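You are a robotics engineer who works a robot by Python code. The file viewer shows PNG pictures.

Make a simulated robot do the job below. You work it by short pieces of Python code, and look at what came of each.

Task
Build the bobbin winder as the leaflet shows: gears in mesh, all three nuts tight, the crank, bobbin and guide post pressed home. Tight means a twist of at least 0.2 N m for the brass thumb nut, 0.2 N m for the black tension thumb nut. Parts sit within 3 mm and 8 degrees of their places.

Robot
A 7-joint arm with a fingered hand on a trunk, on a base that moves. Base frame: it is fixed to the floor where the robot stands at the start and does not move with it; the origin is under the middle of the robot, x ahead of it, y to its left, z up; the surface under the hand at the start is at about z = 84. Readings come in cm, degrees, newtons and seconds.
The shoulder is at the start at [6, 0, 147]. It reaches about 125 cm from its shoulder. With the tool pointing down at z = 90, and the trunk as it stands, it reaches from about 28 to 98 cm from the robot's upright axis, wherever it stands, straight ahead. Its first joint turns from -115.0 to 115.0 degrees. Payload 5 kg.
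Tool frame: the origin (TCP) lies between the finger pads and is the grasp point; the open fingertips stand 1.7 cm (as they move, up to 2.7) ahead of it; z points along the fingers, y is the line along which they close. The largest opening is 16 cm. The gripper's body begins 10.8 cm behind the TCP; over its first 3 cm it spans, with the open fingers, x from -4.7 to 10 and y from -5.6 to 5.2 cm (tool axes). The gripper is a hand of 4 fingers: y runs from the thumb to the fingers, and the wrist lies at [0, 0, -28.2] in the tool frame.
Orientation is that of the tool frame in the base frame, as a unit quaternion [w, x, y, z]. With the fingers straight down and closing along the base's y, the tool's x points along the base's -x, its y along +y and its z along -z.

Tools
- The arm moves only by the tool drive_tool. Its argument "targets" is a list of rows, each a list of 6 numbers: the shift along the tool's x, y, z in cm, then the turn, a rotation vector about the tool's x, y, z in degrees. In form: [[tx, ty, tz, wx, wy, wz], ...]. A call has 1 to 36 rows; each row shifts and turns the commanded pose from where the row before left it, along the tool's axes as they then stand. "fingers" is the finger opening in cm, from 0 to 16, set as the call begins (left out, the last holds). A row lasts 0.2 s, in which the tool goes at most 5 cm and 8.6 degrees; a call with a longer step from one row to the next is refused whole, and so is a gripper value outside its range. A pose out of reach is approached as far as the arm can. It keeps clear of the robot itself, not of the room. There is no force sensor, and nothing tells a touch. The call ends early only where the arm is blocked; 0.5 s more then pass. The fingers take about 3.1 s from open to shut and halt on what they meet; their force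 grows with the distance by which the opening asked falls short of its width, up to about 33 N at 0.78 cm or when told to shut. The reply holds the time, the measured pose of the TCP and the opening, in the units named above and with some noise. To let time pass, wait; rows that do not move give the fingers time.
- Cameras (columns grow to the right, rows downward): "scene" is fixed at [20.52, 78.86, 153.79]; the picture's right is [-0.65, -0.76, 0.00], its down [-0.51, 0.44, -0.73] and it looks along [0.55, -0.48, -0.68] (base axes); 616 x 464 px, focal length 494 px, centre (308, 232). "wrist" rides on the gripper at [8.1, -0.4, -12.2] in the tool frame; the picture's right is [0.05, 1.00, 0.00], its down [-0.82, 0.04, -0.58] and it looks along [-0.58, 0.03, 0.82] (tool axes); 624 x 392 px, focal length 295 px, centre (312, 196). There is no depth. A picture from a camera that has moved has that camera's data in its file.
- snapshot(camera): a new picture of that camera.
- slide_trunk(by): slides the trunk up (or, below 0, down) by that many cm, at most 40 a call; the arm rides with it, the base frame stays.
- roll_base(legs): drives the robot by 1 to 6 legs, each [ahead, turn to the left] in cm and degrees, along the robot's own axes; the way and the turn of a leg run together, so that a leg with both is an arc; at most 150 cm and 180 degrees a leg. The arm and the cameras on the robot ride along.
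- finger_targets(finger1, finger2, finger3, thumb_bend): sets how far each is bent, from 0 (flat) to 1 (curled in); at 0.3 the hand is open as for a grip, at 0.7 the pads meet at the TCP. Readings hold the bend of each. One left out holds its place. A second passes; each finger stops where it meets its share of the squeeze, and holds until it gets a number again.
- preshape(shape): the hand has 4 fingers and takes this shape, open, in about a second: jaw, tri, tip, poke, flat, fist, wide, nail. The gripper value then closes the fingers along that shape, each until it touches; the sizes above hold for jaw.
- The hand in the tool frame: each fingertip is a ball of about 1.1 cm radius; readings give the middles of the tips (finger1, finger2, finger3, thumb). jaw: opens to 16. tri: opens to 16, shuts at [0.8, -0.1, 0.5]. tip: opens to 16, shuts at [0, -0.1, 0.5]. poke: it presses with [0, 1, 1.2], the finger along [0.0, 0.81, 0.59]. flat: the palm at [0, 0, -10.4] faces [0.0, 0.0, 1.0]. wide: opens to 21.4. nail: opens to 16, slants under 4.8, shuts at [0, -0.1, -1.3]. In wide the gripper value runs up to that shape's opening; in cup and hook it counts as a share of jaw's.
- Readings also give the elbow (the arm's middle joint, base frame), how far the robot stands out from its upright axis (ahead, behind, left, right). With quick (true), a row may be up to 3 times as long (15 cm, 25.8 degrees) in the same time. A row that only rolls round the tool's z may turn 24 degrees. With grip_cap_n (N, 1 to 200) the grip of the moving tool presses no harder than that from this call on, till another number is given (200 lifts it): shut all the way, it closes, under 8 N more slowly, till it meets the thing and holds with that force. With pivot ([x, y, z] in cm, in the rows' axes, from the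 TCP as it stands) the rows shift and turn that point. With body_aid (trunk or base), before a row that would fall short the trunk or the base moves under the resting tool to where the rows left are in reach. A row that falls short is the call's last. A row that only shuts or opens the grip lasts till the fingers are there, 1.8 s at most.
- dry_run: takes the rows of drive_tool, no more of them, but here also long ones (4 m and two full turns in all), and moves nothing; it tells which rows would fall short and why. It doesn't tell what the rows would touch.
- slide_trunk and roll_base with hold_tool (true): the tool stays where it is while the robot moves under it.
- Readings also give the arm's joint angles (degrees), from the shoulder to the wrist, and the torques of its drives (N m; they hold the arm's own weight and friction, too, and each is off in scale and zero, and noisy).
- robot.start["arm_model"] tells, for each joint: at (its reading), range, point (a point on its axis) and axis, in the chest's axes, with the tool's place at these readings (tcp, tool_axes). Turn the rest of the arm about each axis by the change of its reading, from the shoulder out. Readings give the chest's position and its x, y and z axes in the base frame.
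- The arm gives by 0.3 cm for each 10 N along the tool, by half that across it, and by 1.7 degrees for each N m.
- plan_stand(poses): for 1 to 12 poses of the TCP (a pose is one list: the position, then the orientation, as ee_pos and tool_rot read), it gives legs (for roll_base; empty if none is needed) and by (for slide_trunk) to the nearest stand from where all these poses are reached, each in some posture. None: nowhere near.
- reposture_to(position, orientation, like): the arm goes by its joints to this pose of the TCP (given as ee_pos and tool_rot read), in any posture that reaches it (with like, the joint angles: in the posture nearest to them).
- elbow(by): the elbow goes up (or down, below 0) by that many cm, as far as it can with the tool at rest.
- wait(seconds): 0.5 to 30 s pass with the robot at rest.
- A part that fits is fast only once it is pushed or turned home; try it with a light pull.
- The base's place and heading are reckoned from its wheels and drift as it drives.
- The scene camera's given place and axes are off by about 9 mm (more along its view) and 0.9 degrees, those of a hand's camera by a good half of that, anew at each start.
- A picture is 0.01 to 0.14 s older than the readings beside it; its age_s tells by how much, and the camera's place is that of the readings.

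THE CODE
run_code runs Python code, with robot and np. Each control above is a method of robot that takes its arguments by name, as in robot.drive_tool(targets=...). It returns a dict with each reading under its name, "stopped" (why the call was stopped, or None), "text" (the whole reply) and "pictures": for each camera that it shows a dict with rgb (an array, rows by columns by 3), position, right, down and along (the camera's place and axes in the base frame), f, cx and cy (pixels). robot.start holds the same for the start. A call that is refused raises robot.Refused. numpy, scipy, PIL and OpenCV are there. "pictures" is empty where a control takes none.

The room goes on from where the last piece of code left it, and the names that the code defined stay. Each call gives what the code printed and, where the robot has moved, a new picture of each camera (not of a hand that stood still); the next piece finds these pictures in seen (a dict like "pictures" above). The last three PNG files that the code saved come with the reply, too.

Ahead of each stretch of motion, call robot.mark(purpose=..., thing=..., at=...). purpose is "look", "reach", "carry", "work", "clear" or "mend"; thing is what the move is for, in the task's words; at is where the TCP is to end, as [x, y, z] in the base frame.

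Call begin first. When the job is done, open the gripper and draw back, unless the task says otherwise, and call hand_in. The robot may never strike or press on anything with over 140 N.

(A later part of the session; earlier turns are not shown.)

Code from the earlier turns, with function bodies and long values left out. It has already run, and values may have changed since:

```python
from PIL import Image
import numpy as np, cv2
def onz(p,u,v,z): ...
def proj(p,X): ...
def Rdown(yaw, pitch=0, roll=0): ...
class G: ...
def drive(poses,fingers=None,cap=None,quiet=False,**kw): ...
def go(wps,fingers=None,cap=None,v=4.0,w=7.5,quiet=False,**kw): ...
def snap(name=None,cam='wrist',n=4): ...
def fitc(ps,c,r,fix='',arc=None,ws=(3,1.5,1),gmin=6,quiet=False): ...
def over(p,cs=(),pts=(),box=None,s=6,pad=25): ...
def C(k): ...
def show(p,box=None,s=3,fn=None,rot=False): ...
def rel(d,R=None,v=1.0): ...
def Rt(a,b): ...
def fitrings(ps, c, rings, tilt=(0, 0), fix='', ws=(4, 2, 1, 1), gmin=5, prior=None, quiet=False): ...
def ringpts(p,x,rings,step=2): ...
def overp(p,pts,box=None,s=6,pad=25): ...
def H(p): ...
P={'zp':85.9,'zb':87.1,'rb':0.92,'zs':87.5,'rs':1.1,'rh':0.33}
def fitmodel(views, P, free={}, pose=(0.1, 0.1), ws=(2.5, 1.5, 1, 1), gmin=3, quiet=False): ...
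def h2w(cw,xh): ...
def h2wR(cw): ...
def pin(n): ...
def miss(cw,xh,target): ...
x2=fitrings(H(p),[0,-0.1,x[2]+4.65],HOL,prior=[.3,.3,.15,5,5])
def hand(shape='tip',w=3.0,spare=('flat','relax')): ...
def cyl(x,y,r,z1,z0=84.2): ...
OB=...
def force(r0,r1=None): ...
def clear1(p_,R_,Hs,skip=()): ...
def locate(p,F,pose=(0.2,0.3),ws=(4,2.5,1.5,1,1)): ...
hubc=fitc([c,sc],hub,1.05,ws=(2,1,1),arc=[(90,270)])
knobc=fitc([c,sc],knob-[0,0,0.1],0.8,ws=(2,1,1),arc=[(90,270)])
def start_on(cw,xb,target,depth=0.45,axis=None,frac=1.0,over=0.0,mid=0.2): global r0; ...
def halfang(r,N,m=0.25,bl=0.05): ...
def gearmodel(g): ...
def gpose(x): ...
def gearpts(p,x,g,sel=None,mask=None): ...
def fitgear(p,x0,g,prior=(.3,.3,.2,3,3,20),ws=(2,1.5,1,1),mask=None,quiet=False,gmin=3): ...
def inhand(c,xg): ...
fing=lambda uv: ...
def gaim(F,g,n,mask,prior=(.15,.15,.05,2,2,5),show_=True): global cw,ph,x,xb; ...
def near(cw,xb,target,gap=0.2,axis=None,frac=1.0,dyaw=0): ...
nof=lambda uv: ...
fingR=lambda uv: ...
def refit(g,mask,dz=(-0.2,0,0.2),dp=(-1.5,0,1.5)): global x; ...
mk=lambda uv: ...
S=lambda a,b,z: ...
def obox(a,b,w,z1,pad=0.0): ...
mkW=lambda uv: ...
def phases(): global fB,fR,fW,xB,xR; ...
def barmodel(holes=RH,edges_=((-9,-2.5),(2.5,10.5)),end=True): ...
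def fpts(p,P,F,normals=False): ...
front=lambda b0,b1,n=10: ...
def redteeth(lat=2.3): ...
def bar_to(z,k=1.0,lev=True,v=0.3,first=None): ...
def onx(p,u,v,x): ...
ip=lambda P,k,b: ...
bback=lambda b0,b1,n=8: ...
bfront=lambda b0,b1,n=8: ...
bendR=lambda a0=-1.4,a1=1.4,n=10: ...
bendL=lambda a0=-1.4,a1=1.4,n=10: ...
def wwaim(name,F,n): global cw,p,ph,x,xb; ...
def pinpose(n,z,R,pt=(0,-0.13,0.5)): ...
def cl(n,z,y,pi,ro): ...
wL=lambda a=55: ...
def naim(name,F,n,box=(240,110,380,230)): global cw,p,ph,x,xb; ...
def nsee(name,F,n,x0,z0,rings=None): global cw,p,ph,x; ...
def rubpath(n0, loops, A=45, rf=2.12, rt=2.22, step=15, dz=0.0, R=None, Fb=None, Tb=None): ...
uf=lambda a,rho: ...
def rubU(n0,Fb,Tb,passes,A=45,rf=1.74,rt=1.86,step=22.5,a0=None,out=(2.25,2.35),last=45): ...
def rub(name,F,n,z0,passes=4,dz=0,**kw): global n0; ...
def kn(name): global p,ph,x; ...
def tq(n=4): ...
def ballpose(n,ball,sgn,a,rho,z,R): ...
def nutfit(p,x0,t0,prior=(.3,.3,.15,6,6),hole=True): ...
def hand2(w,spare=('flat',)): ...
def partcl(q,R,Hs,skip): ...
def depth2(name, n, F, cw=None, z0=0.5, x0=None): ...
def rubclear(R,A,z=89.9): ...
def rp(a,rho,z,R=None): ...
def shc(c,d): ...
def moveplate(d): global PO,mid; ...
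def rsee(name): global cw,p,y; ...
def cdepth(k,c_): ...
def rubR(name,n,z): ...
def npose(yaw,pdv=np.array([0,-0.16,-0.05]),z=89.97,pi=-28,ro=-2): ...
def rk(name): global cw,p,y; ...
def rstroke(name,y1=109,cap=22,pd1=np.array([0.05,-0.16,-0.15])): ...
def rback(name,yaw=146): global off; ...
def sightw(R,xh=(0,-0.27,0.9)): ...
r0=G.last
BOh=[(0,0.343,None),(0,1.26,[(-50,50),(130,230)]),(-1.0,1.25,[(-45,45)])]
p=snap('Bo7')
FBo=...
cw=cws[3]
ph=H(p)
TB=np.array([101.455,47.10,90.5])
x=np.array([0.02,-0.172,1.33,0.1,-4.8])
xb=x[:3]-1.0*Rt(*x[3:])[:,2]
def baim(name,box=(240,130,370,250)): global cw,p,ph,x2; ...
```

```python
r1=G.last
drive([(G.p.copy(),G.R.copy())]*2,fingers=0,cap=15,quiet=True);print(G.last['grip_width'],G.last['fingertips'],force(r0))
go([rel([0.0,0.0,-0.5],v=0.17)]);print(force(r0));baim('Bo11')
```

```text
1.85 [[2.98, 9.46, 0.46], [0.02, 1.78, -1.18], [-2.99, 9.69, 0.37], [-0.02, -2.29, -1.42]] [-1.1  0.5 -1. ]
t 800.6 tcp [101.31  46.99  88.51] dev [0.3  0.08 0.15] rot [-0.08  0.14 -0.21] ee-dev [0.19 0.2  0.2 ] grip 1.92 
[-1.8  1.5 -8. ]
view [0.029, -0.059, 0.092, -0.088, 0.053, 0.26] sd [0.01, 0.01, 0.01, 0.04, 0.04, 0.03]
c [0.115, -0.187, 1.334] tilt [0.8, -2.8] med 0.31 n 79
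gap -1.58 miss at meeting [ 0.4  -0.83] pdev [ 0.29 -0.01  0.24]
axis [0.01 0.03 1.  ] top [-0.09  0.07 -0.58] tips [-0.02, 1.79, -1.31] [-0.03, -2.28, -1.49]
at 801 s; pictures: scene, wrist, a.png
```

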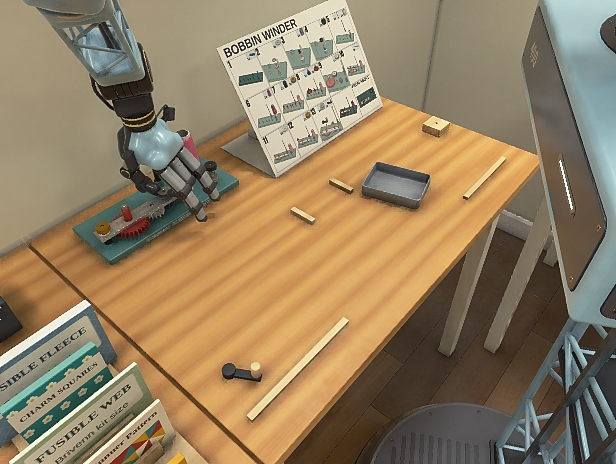

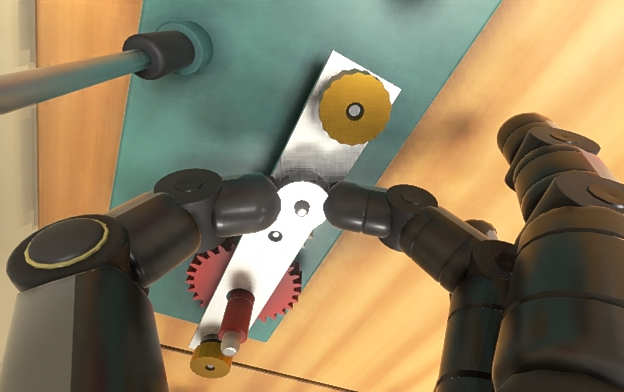

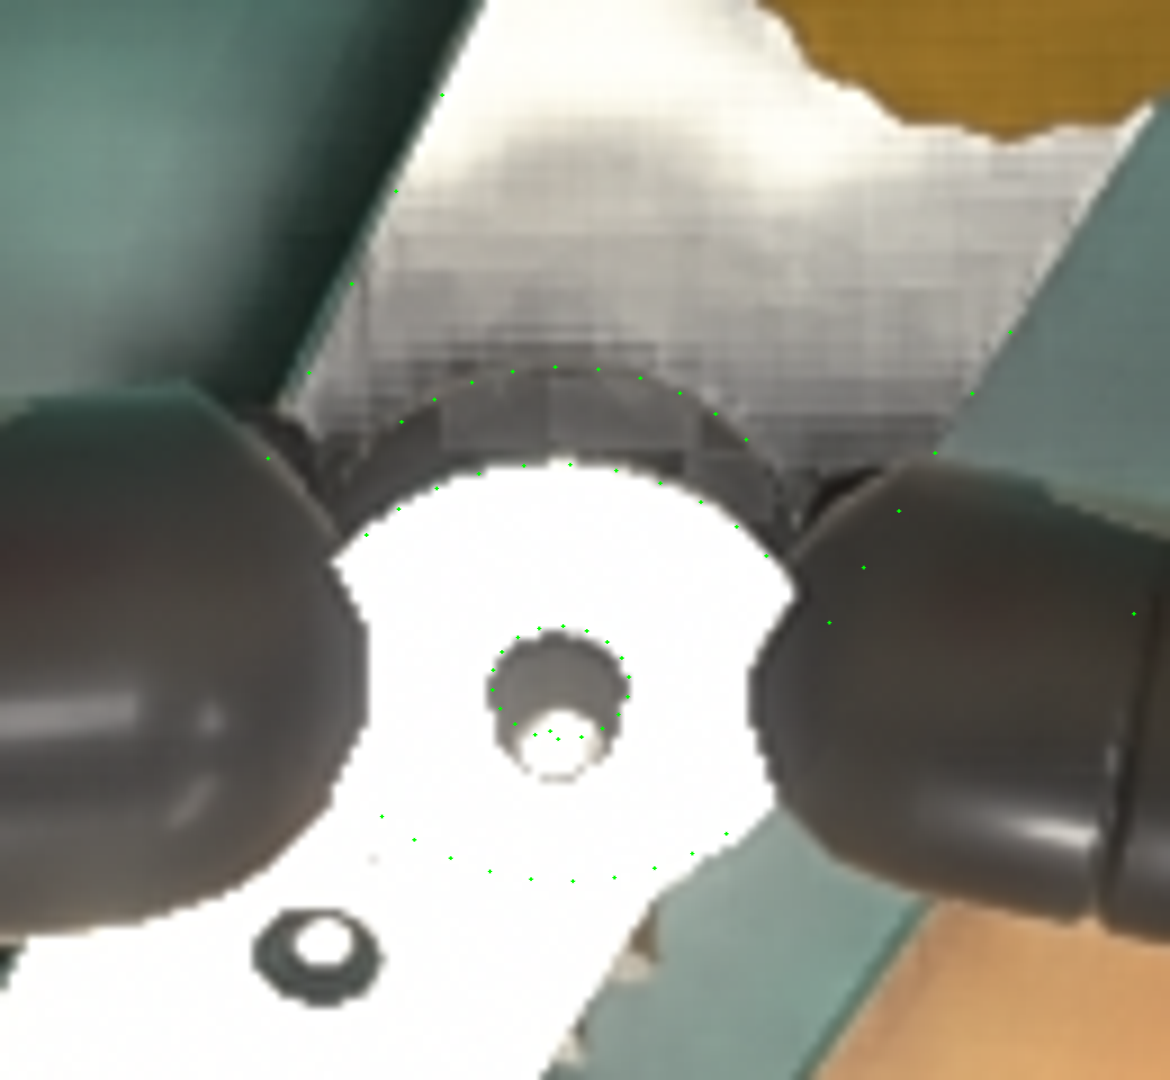

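```python
go([rel([0.0,0.0,-0.45],v=0.15)],fingers=0,cap=22);print(force(r0));baim('Bo12')
```

```text
t 801.9 tcp [101.33  46.95  88.42] dev [0.32 0.04 0.51] rot [-0.01  0.03 -0.24] ee-dev [0.27 0.15 0.59] grip 1.99 
[-1.7  0.8 -8.7]
view [0.072, 0.031, -0.01, -0.137, 0.138, 0.292] sd [0.01, 0.01, 0.01, 0.04, 0.04, 0.03]
c [0.2, -0.141, 1.333] tilt [1.8, -1.3] med 0.34 n 79
gap -1.77 miss at meeting [ 0.5 -0.9] pdev [0.33 0.02 0.5 ]
axis [0.01 0.06 1.  ] top [-0.13  0.16 -0.78] tips [-0.04, 1.8, -1.46] [0.01, -2.32, -1.63]
at 802 s; pictures: scene, wrist, a.png
```

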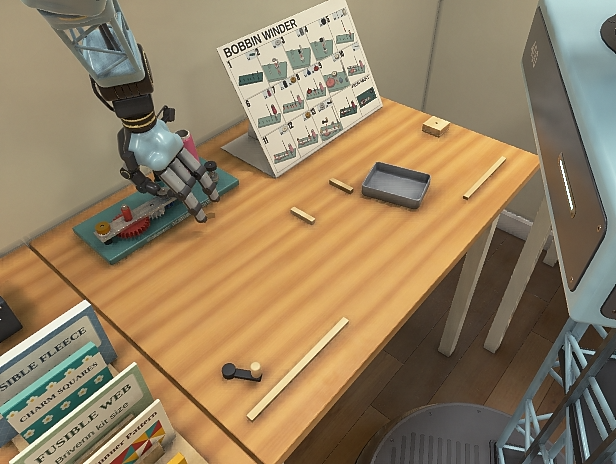

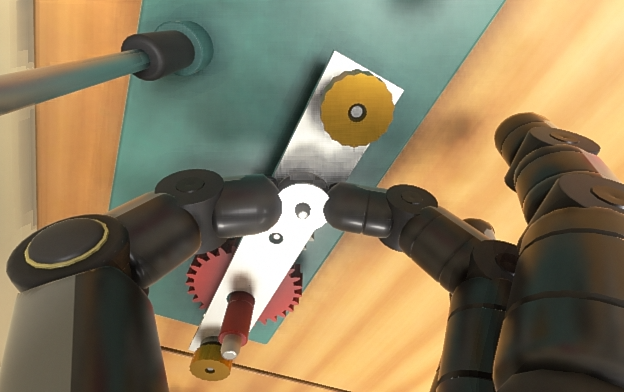

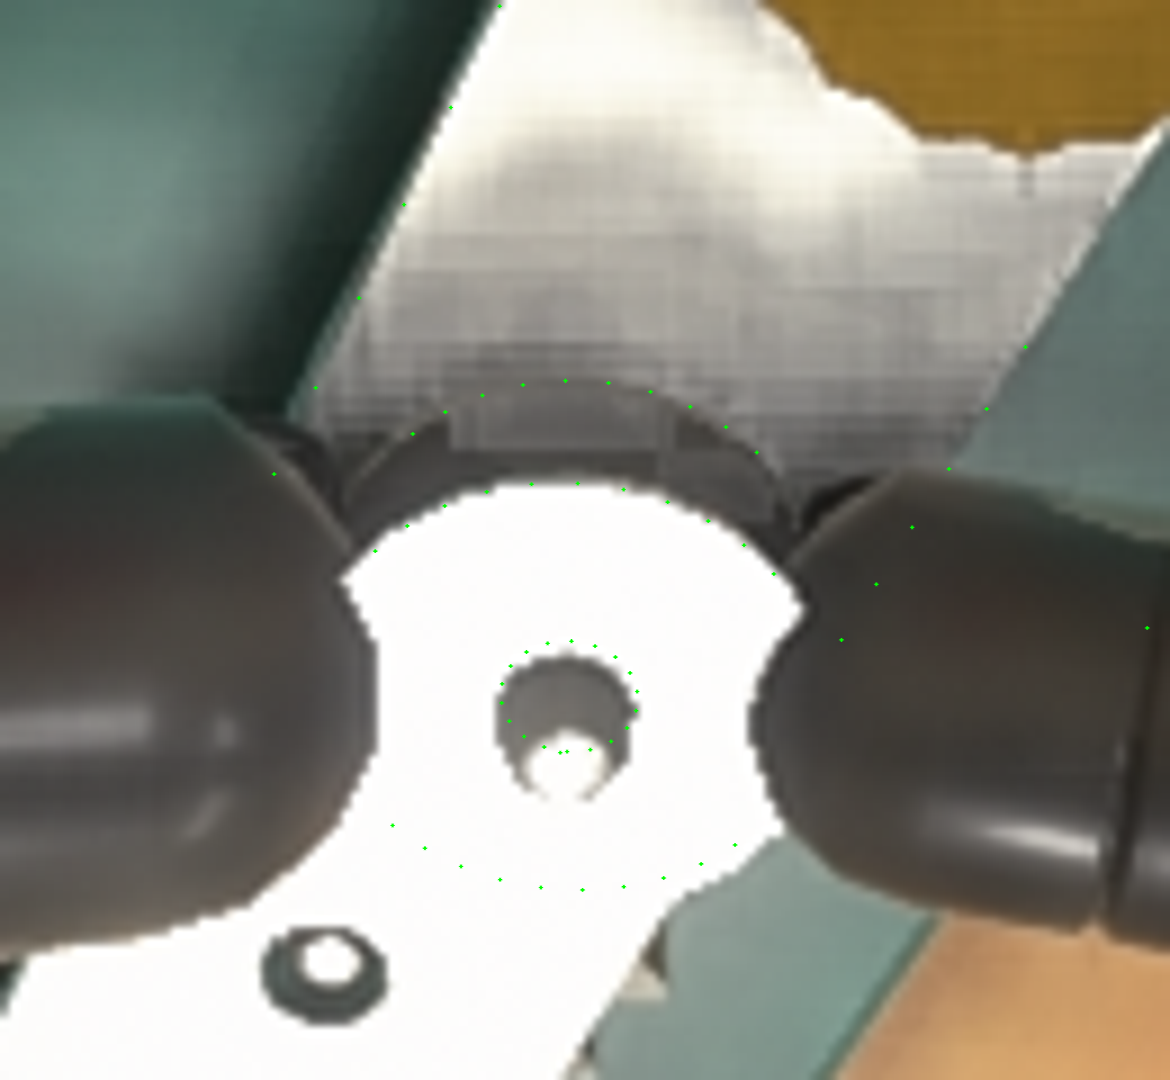

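```python
go([rel([0.0,0.0,1.35],v=0.3)],fingers=0,cap=7);print(force(r0));baim('Bo13')
```

```text
t 803.4 tcp [101.11  47.04  89.01] dev [ 0.11  0.13 -0.26] rot [ 0.    0.18 -0.22] ee-dev [ 0.16  0.17 -0.45] grip 1.79 
[-1.7 -0.   4.6]
view [0.224, -0.09, -0.031, -0.201, 0.12, 0.231] sd [0.01, 0.01, 0.01, 0.04, 0.04, 0.03]
c [-0.186, -0.221, 1.626] tilt [-0.3, -4.4] med 0.20 n 80
gap -1.22 miss at meeting [ 0.28 -0.65] pdev [ 0.28 -0.02 -0.3 ]
axis [ 0. -0.  1.] top [ 0.07 -0.16  0.09] tips [0.03, 1.86, -1.12] [0.03, -2.46, -1.41]
at 803 s; pictures: scene, wrist, a.png
```

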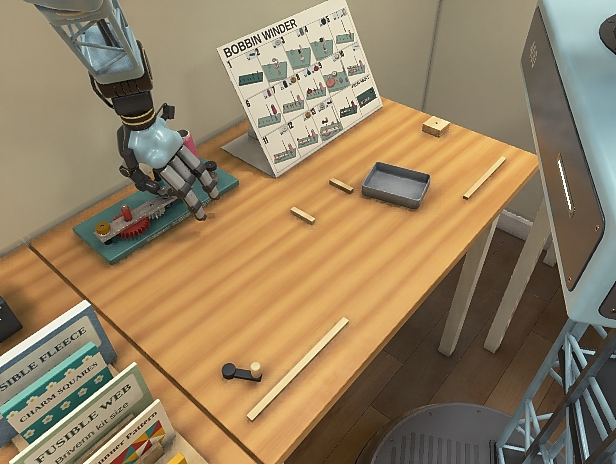

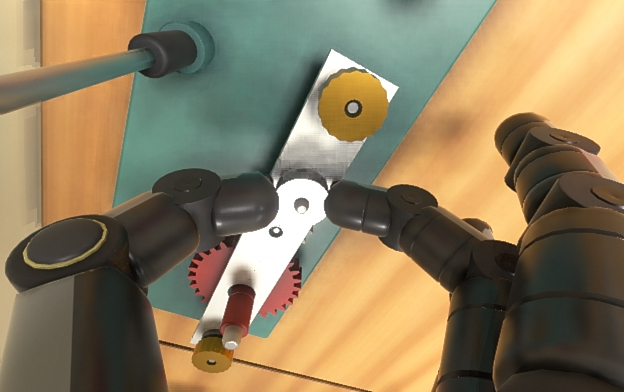

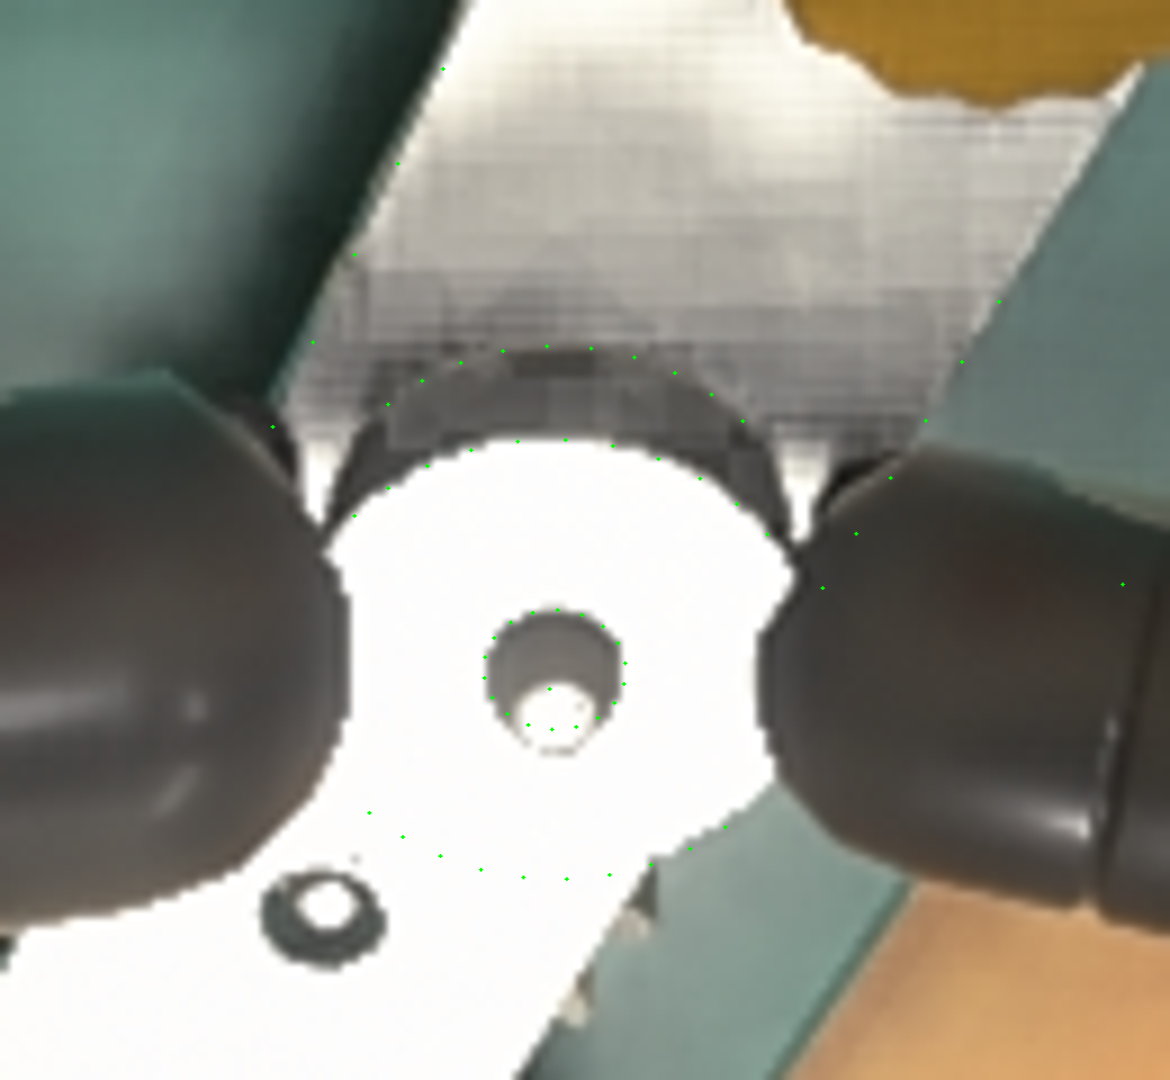

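```python
go([rel([0.0,0.0,0.3],v=0.15)]);print(force(r0));baim('Bo14')
W=Image.new('RGB',(1800,1200))
for i,k in enumerate(['Bo10','Bo11','Bo12','Bo13','Bo14']):W.paste(show(G.views[k],box=(282,185,322,225),s=15),(600*(i%3),600*(i//3)))
W.save('b.png')
```

```text
t 804.3 tcp [101.3   47.01  89.41] dev [ 0.29  0.1  -0.16] rot [ 0.06  0.12 -0.17] ee-dev [ 0.29  0.23 -0.21] grip 1.71 
[-1.7 -0.5  0.3]
view [0.063, -0.032, 0.038, -0.197, 0.11, 0.178] sd [0.01, 0.01, 0.01, 0.04, 0.04, 0.03]
c [0.041, -0.099, 1.331] tilt [-8.6, -14.0] med 0.29 n 45
gap -0.74 miss at meeting [ 0.18 -0.37] pdev [ 0.32  0.01 -0.13]
axis [-0.04 -0.22  0.97] top [-0.11 -0.01  0.26] tips [0.0, 1.69, -1.24] [0.02, -2.35, -1.44]
at 804 s; pictures: scene, wrist, a.png, b.png
```

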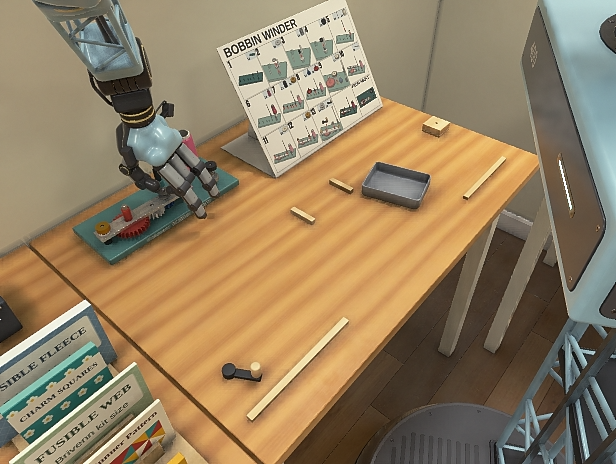

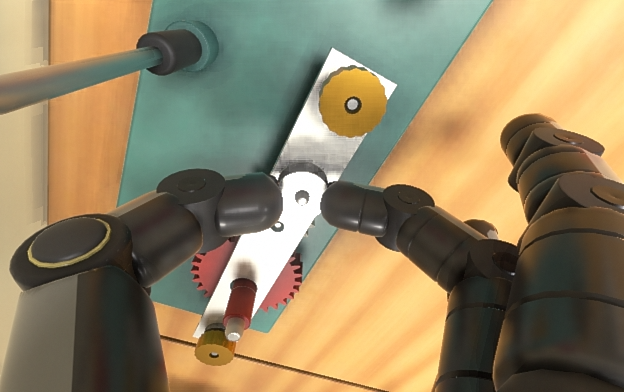

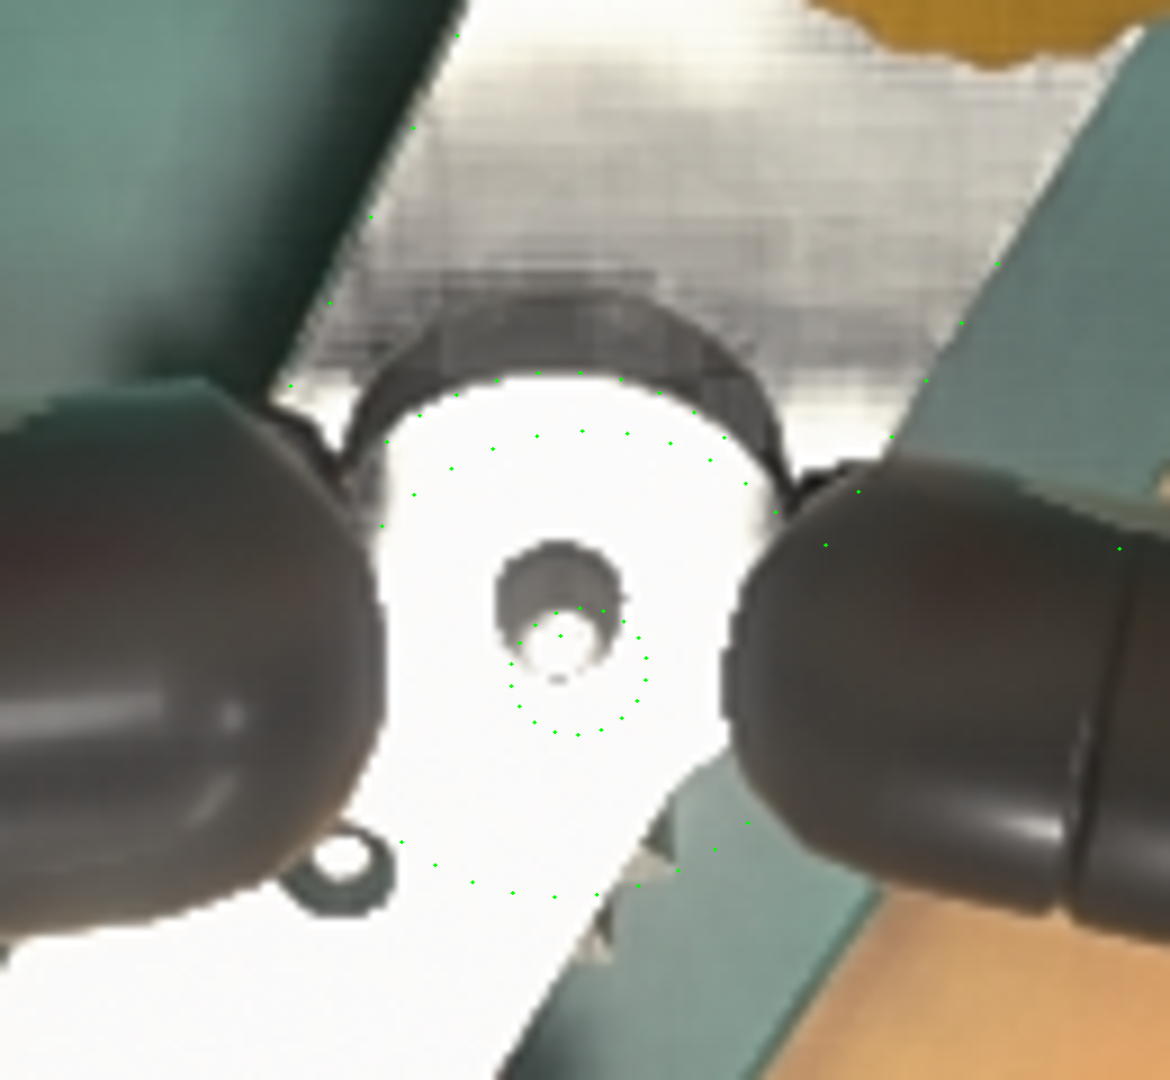

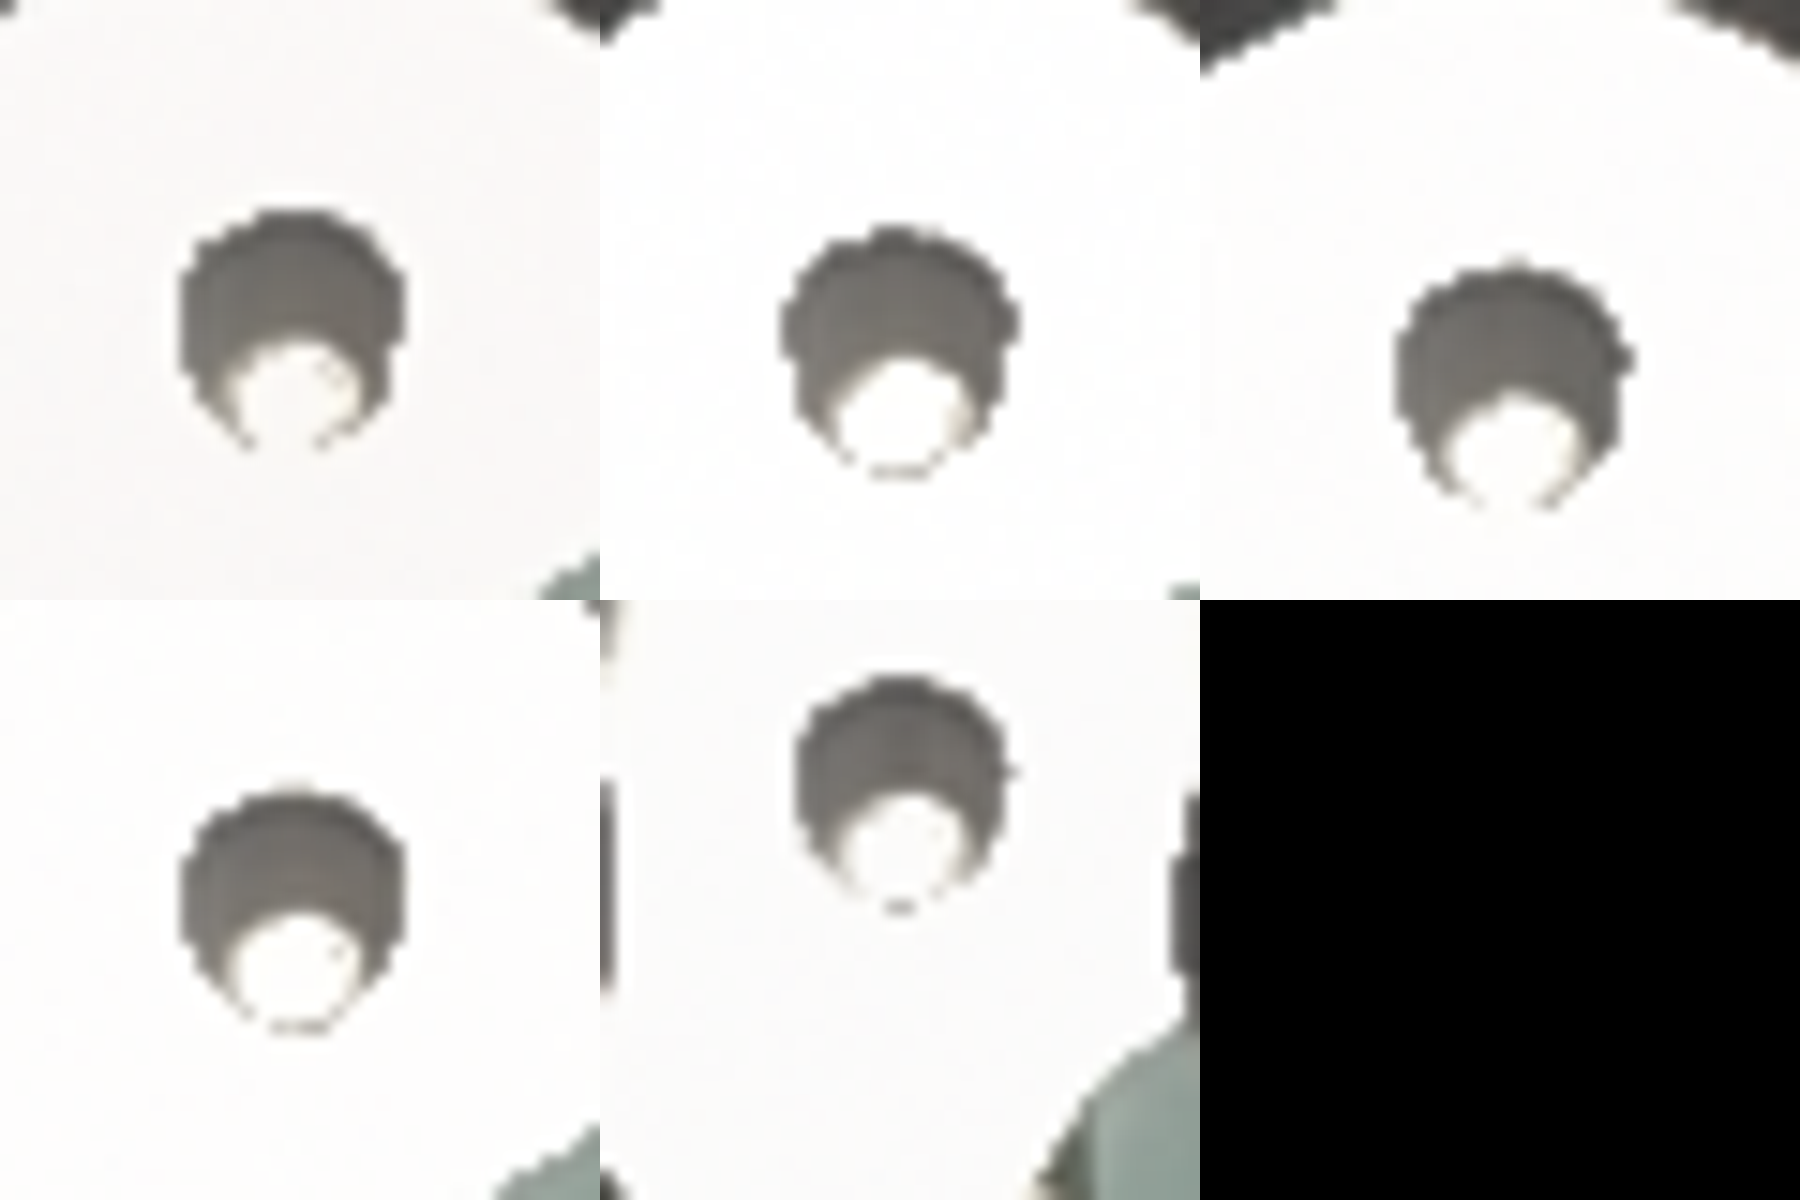

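```python
for k,uv in [('Bo10',(301.6,211.6)),('Bo11',(302.1,212.7)),('Bo12',(303,215.3)),('Bo13',(301.8,209.6)),('Bo14',(302.2,201.6))]:
    _,(cc,)=fitmodel([(C(G.views[k]),FBo)],P,pose=(0.3,0.3),ws=(6,4,2.5,1.5,1,1),quiet=True)
    t=fitc(cc,onz(cc,*uv,90.5),0.19,fix='zr',ws=(1.5,1,1),arc=[(-110,110)],quiet=True)
    h=fitc(cc,np.r_[t[:2],89.95],0.325,fix='xr',ws=(1.5,1,1),arc=[(-80,80)],quiet=True) if 0 else None
    best=None
    hh=fitc(cc,np.r_[t[:2],89.95],0.325,fix='zr',ws=(1.5,1,1),arc=[(-85,85)],quiet=True)
    d=hh[:3]-cc['position'];s=d/-d[2];dz=((t[:2]-hh[:2])@s[:2])/(s[:2]@s[:2])
    fl=fitc(cc,hh[:3],1.27,fix='xyz',ws=(2,1,1),arc=[(-40,40)],quiet=True)
    print(k,'tip',t[:2].round(2),'proud %.2f'%(0.55+dz),'flange r %.2f'%fl[3])
```

```text
Bo10 tip [101.42  47.19] proud 0.50 flange r 1.29
Bo11 tip [101.37  47.14] proud 0.50 flange r 1.28
Bo12 tip [101.38  47.15] proud 0.49 flange r 1.28
Bo13 tip [101.34  47.21] proud 0.47 flange r 1.31
Bo14 tip [101.42  47.14] proud 0.48 flange r 1.29
at 804 s; pictures: none, as the robot has not moved
```

```python
OB['bobbin']=cyl(101.42,47.14,1.27,90.0,88.9)
X=np.array([60,58.7,85.0]);tiles=[]
for k,p_ in G.views.items():
    try:c=C(p_)
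    except Exception as e: continue
    uv=proj(c,X);d=X-c['position']
    if d@c['along']>0 and 30<uv[0]<594 and 30<uv[1]<p_['rgb'].shape[0]-30 and p_['rgb'].shape[0]!=464:
        tiles.append((d@c['along'],k,uv,np.degrees(np.arcsin(-d[2]/np.linalg.norm(d)))))
tiles.sort(key=lambda t:t[0]);W=Image.new('RGB',(1920,1440))
for i,(d,k,uv,el) in enumerate(tiles[:24:2]):
    print(k,round(d),uv.round(),round(el));u,v=int(uv[0]),int(uv[1]);W.paste(show(G.views[k],box=(u-80,v-80,u+80,v+80),s=3),(480*(i%4),480*(i//4)))
W.save('b.png');print([t[1] for t in tiles])
show(G.views['L2'],box=(280,0,420,120),s=10,rot=True,fn='a.png')
```

```text
W2 12 [158. 122.] 56
W1 16 [193.  93.] 64
W15 17 [245. 265.] 41
W10 18 [194. 276.] 36
W13 20 [255. 226.] 48
N6 21 [206. 319.] 30
G2 22 [372. 314.] 32
N5 23 [219. 296.] 34
U3 23 [339. 327.] 30
U1 25 [338. 296.] 36
N1 26 [225. 324.] 30
R1 35 [523. 345.] 23
['W2', 'W3', 'W1', 'W14', 'W15', 'W9', 'W10', 'W8', 'W13', 'N8', 'N6', 'N7', 'G2', 'G3', 'N5', 'U2', 'U3', 'N9', 'U1', 'G1', 'N1', 'B1', 'R1']
at 804 s; pictures: b.png, a.png
```

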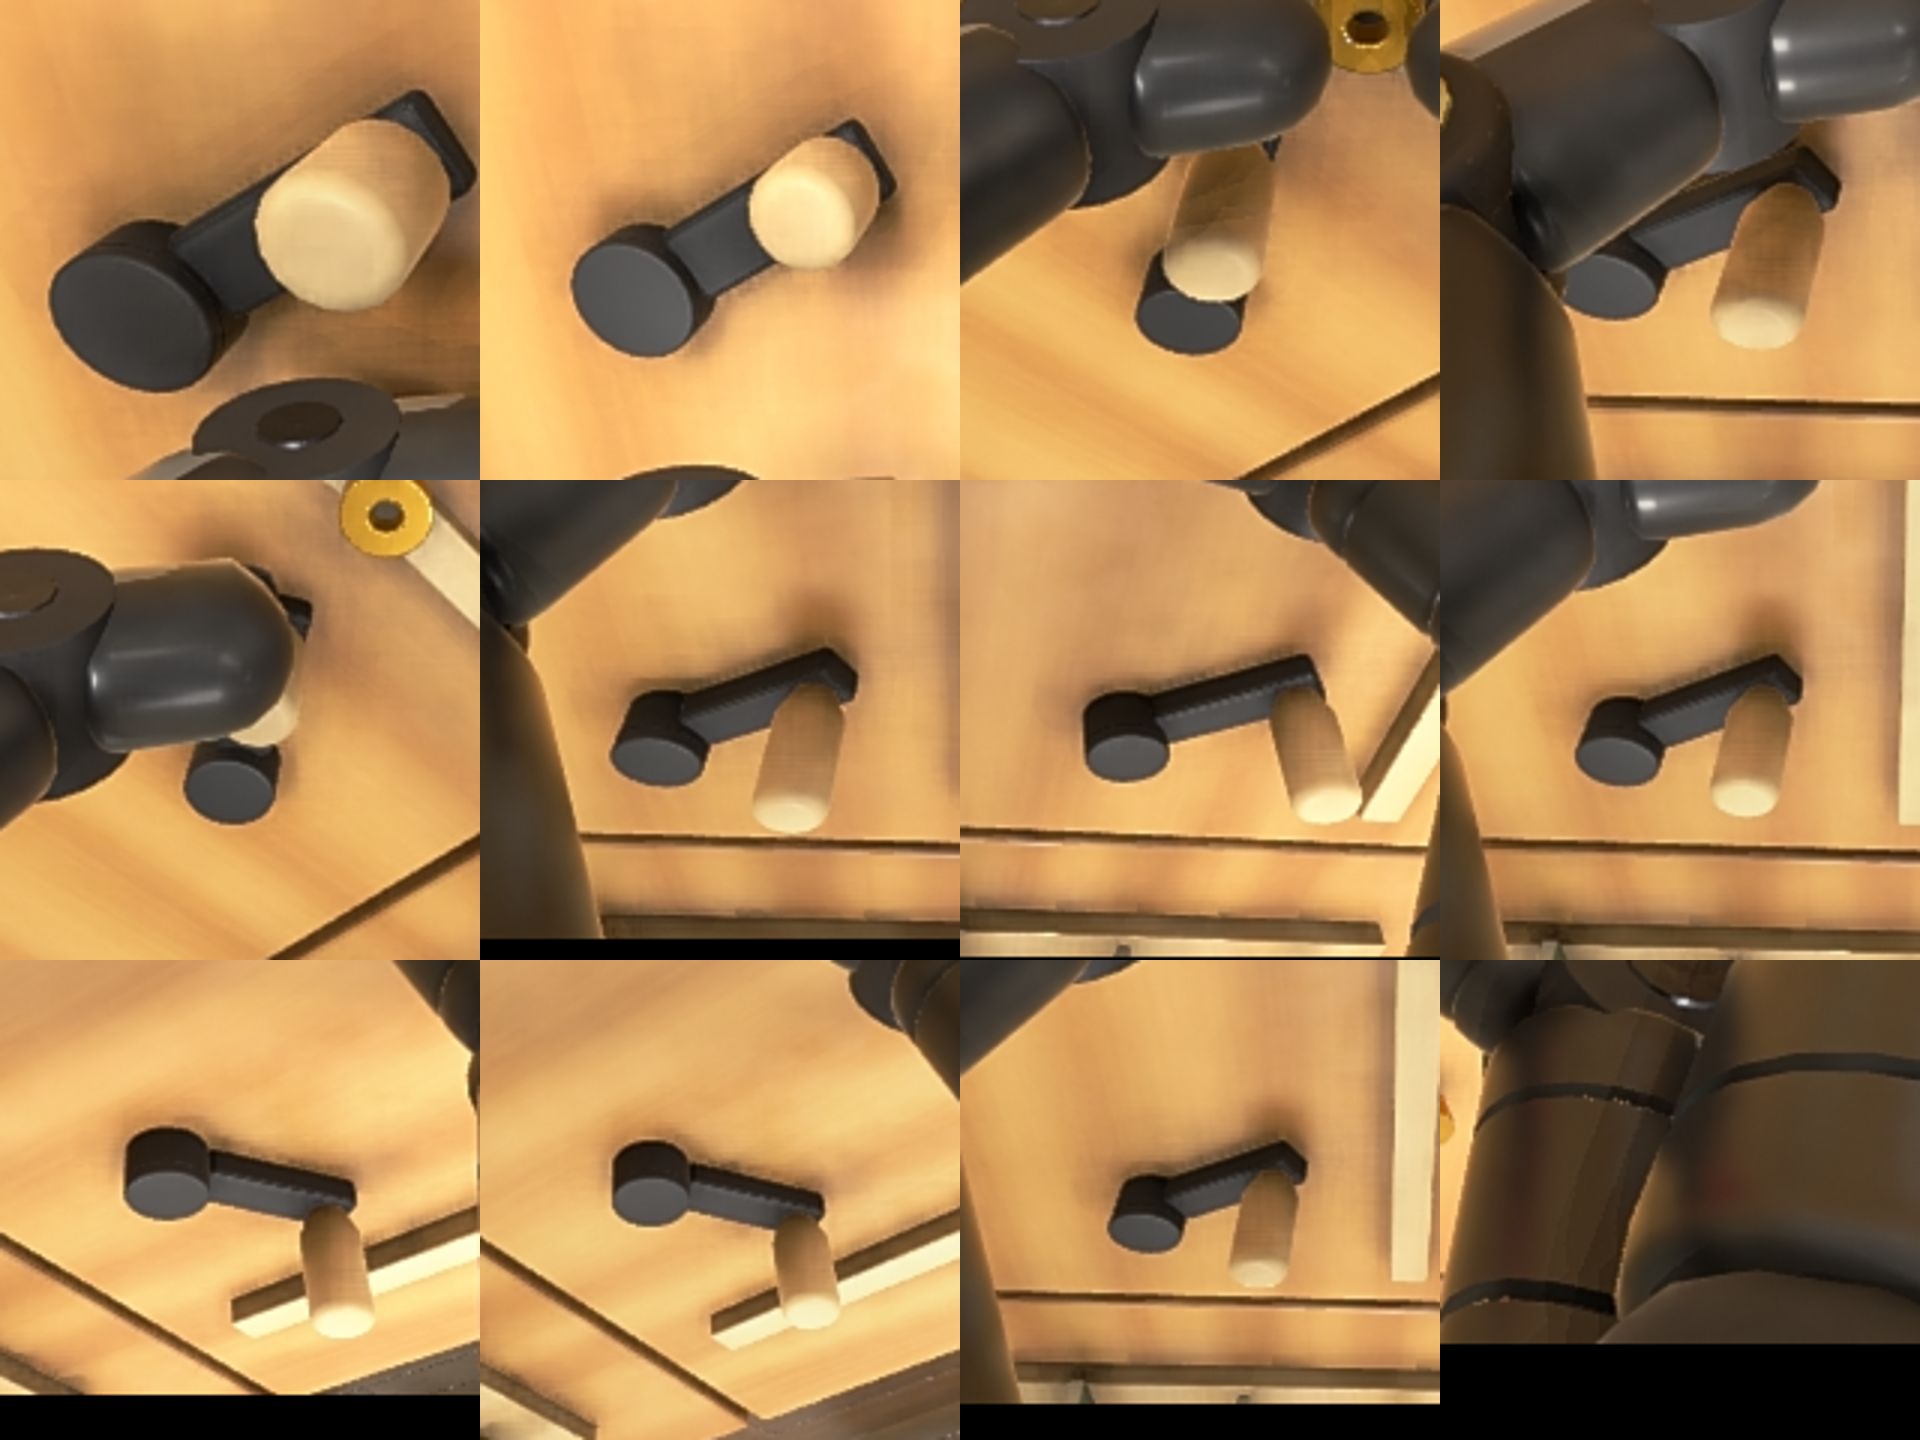

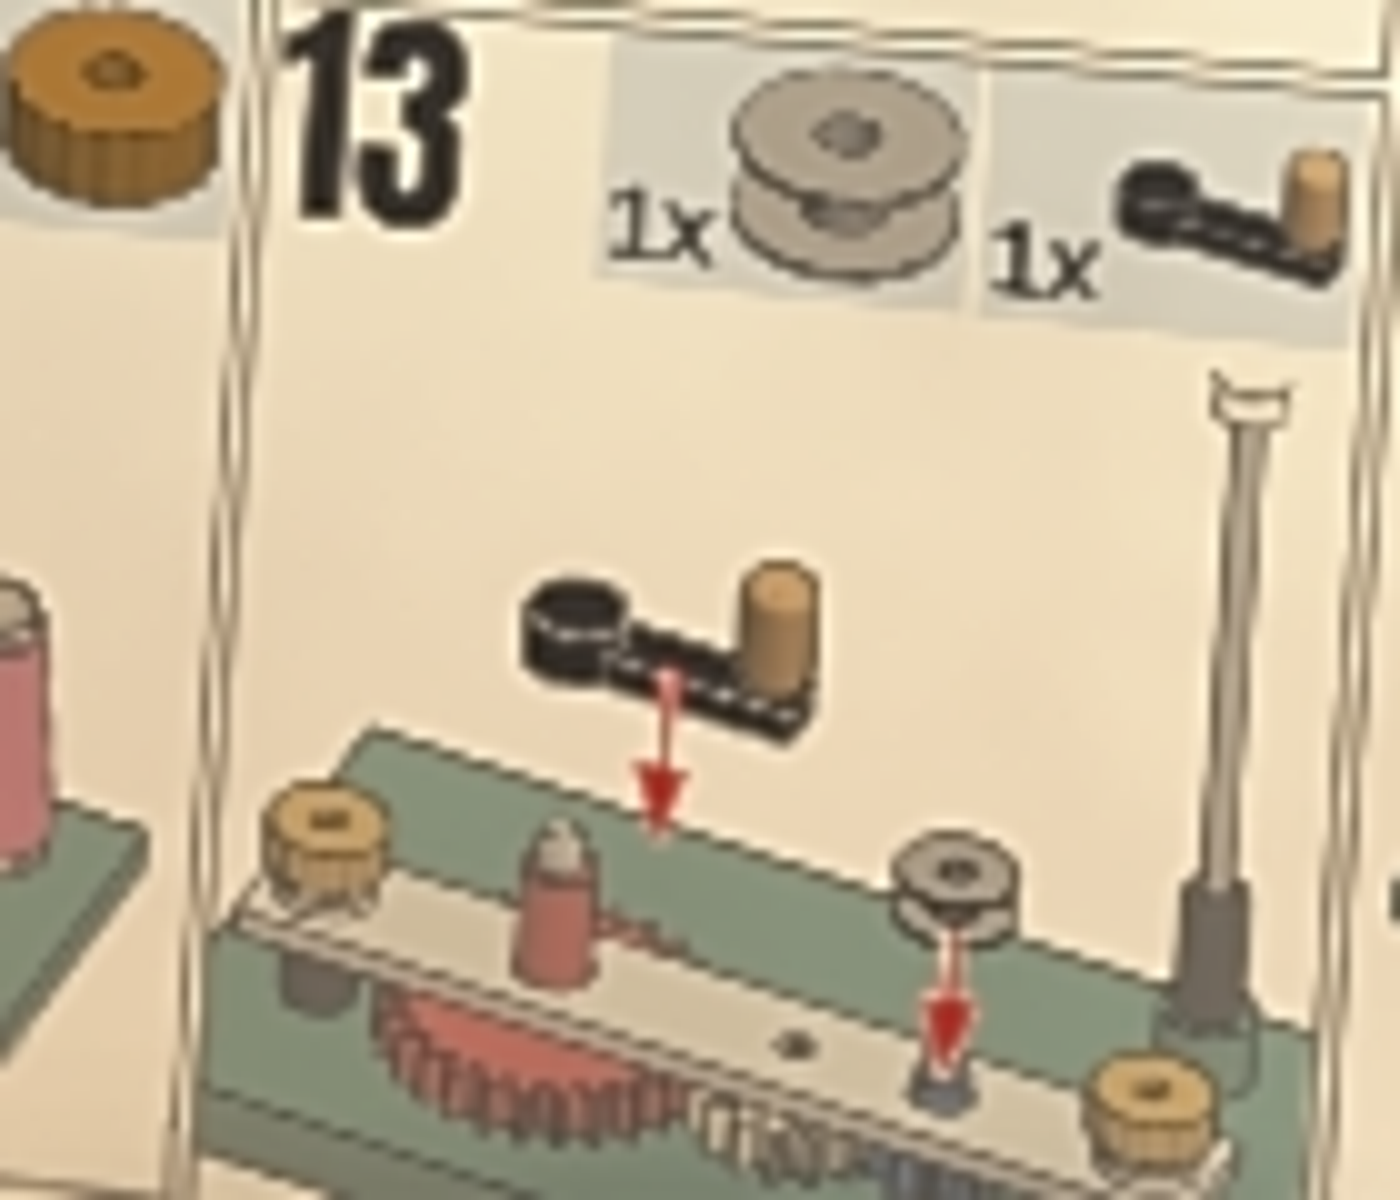

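```python
print(hubc,knobc)
ks=['W1','W2','N6','G2','U1','W13'];cs=[C(G.views[k]) for k in ks]
W=Image.new('RGB',(1950,1300))
for z in(85.2,85.35,85.5):
    print(z,[fitc(c,np.r_[hubc[:2],z],1.1,fix='z',ws=(6,3,1.5,1),arc=[(95,265)],quiet=True)[[0,1,3]].round(2).tolist() for c in cs])
for i,c in enumerate(cs):
    t=fitc(c,np.r_[hubc[:2],85.3],1.1,fix='zr',ws=(6,3,1.5,1),arc=[(95,265)],quiet=True)
    u,v=map(int,proj(c,t[:3]-[0,0,.5]));s=8 if i<2 else 13;h=int(325/s)
    im=np.array(over(c,[t,np.r_[t[:2],84.15,1.1]],box=(u-h,v-h,u+h,v+h),s=s)).astype(float);W.paste(Image.fromarray((255*(im/255)**0.6).astype(np.uint8)),(650*(i%3),650*(i//3)))
W.save('a.png')
```

```text
[61.59 60.04 85.21  1.1 ] [58.04 57.32 87.21  0.79]
85.2 [[61.6, 60.04, 1.1], [61.57, 60.16, 1.09], [61.58, 60.5, 1.09], [61.43, 60.42, 1.06], [61.27, 60.28, 1.04], [61.61, 60.15, 1.08]]
85.35 [[61.54, 59.98, 1.09], [61.48, 60.07, 1.08], [61.5, 60.22, 1.07], [61.51, 60.17, 1.05], [61.46, 60.15, 1.05], [61.49, 60.05, 1.07]]
85.5 [[61.47, 59.91, 1.08], [61.38, 59.98, 1.07], [61.43, 59.93, 1.06], [61.6, 59.93, 1.04], [61.62, 60.06, 1.02], [61.37, 59.95, 1.06]]
at 804 s; pictures: a.png
```

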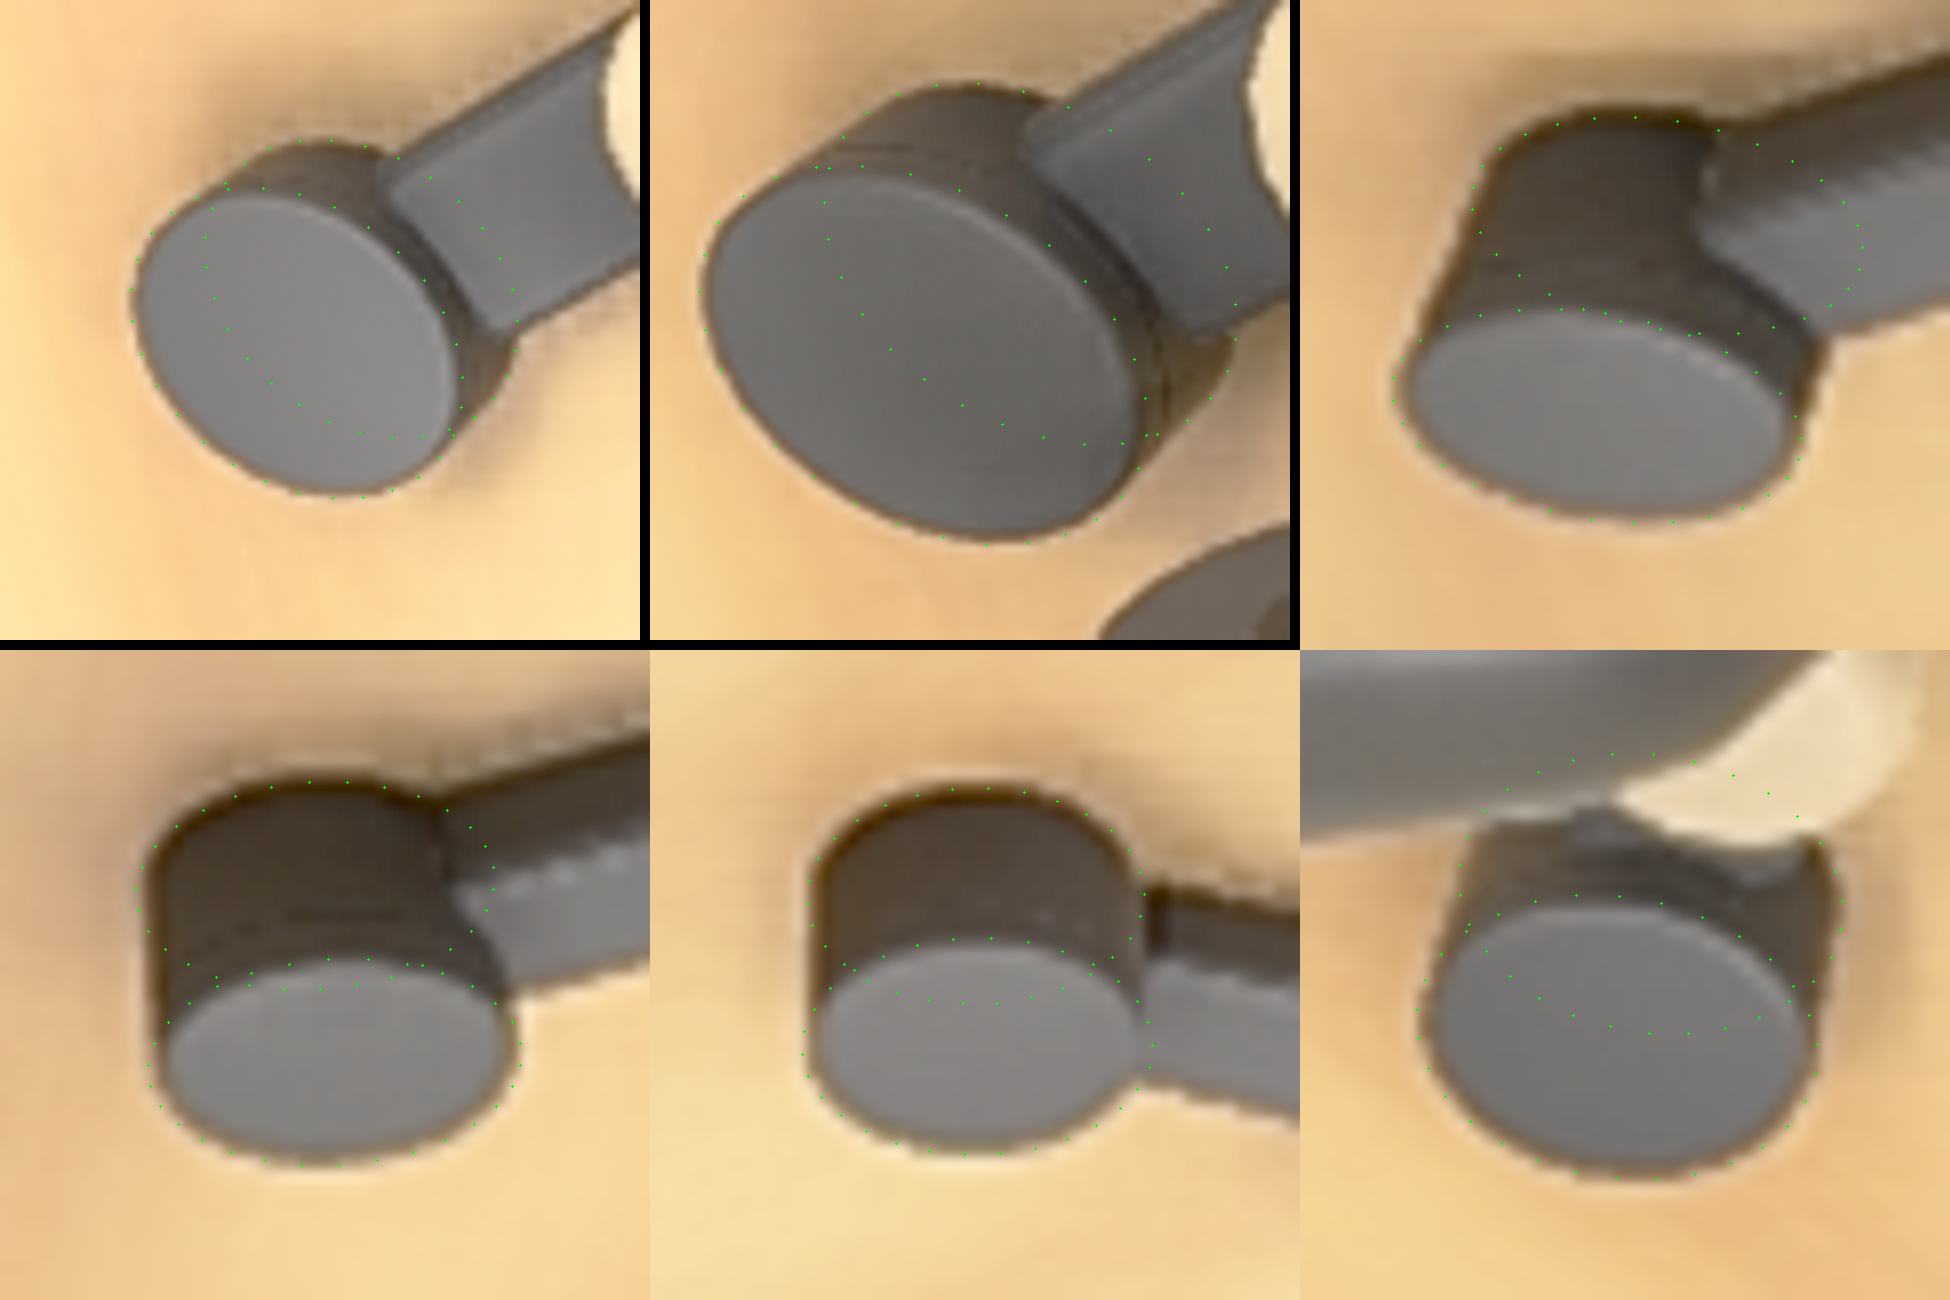

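```python
hub=np.array([61.5,60.05,85.4]);OB['hub']=cyl(hub[0],hub[1],1.1,85.4)
kd=np.degrees(np.arctan2(knobc[1]-hub[1],knobc[0]-hub[0]));print(kd%360)
Hn=hand('nail',3.3,('flat',));Hn2=hand('nail',2.0,('flat','relax'))
for y in range(19,62,6):
    R=Rdown(y);a=clear1(np.r_[hub[:2],83.85],R,Hn,('table','hub'));a2=clear1(np.r_[hub[:2],83.85],R,Hn,('table','hub','carm','knob'))
    R2=Rdown(y+58);b=clear1(np.r_[pin('PR')[:2],90.7],R2,Hn2,('PR','redS'))
    print(y,'%.1f %s'%a,'| %.1f %s'%a2,'| place %.1f %s'%b)
q=snap('Sc1',cam='scene');c=C(q)
R=Rdown(38);pts=[np.r_[hub[:2],83.85]+R@np.array(v) for v in [(3,12.5,-1.5),(-3,12.5,-1.5),(0,2.6,-1.2),(0,-3,-1.3),(3,8,-6.6),(-3,8,-6.6)]]
over(c,[np.r_[p_,1.1] for p_ in pts],box=(60,280,360,464),s=6).save('a.png')
```

```text
218.2126181530491
19 -1.5 books/spare | -1.5 books/spare | place 2.3 bar/pinch
25 -1.4 books/spare | -1.4 books/spare | place 2.3 bar/pinch
31 -1.2 books/spare | -1.2 books/spare | place 2.3 bar/pinch
37 -0.9 books/spare | -0.9 books/spare | place 2.3 bar/pinch
43 -0.5 books/spare | -0.5 books/spare | place 2.3 bar/pinch
49 0.1 books/spare | 0.1 books/spare | place 2.3 bar/pinch
55 0.6 carm/pinch | 0.8 books/spare | place 2.3 bar/pinch
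61 0.7 carm/pinch | 1.6 books/spare | place 2.3 bar/pinch
at 804 s; pictures: a.png
```

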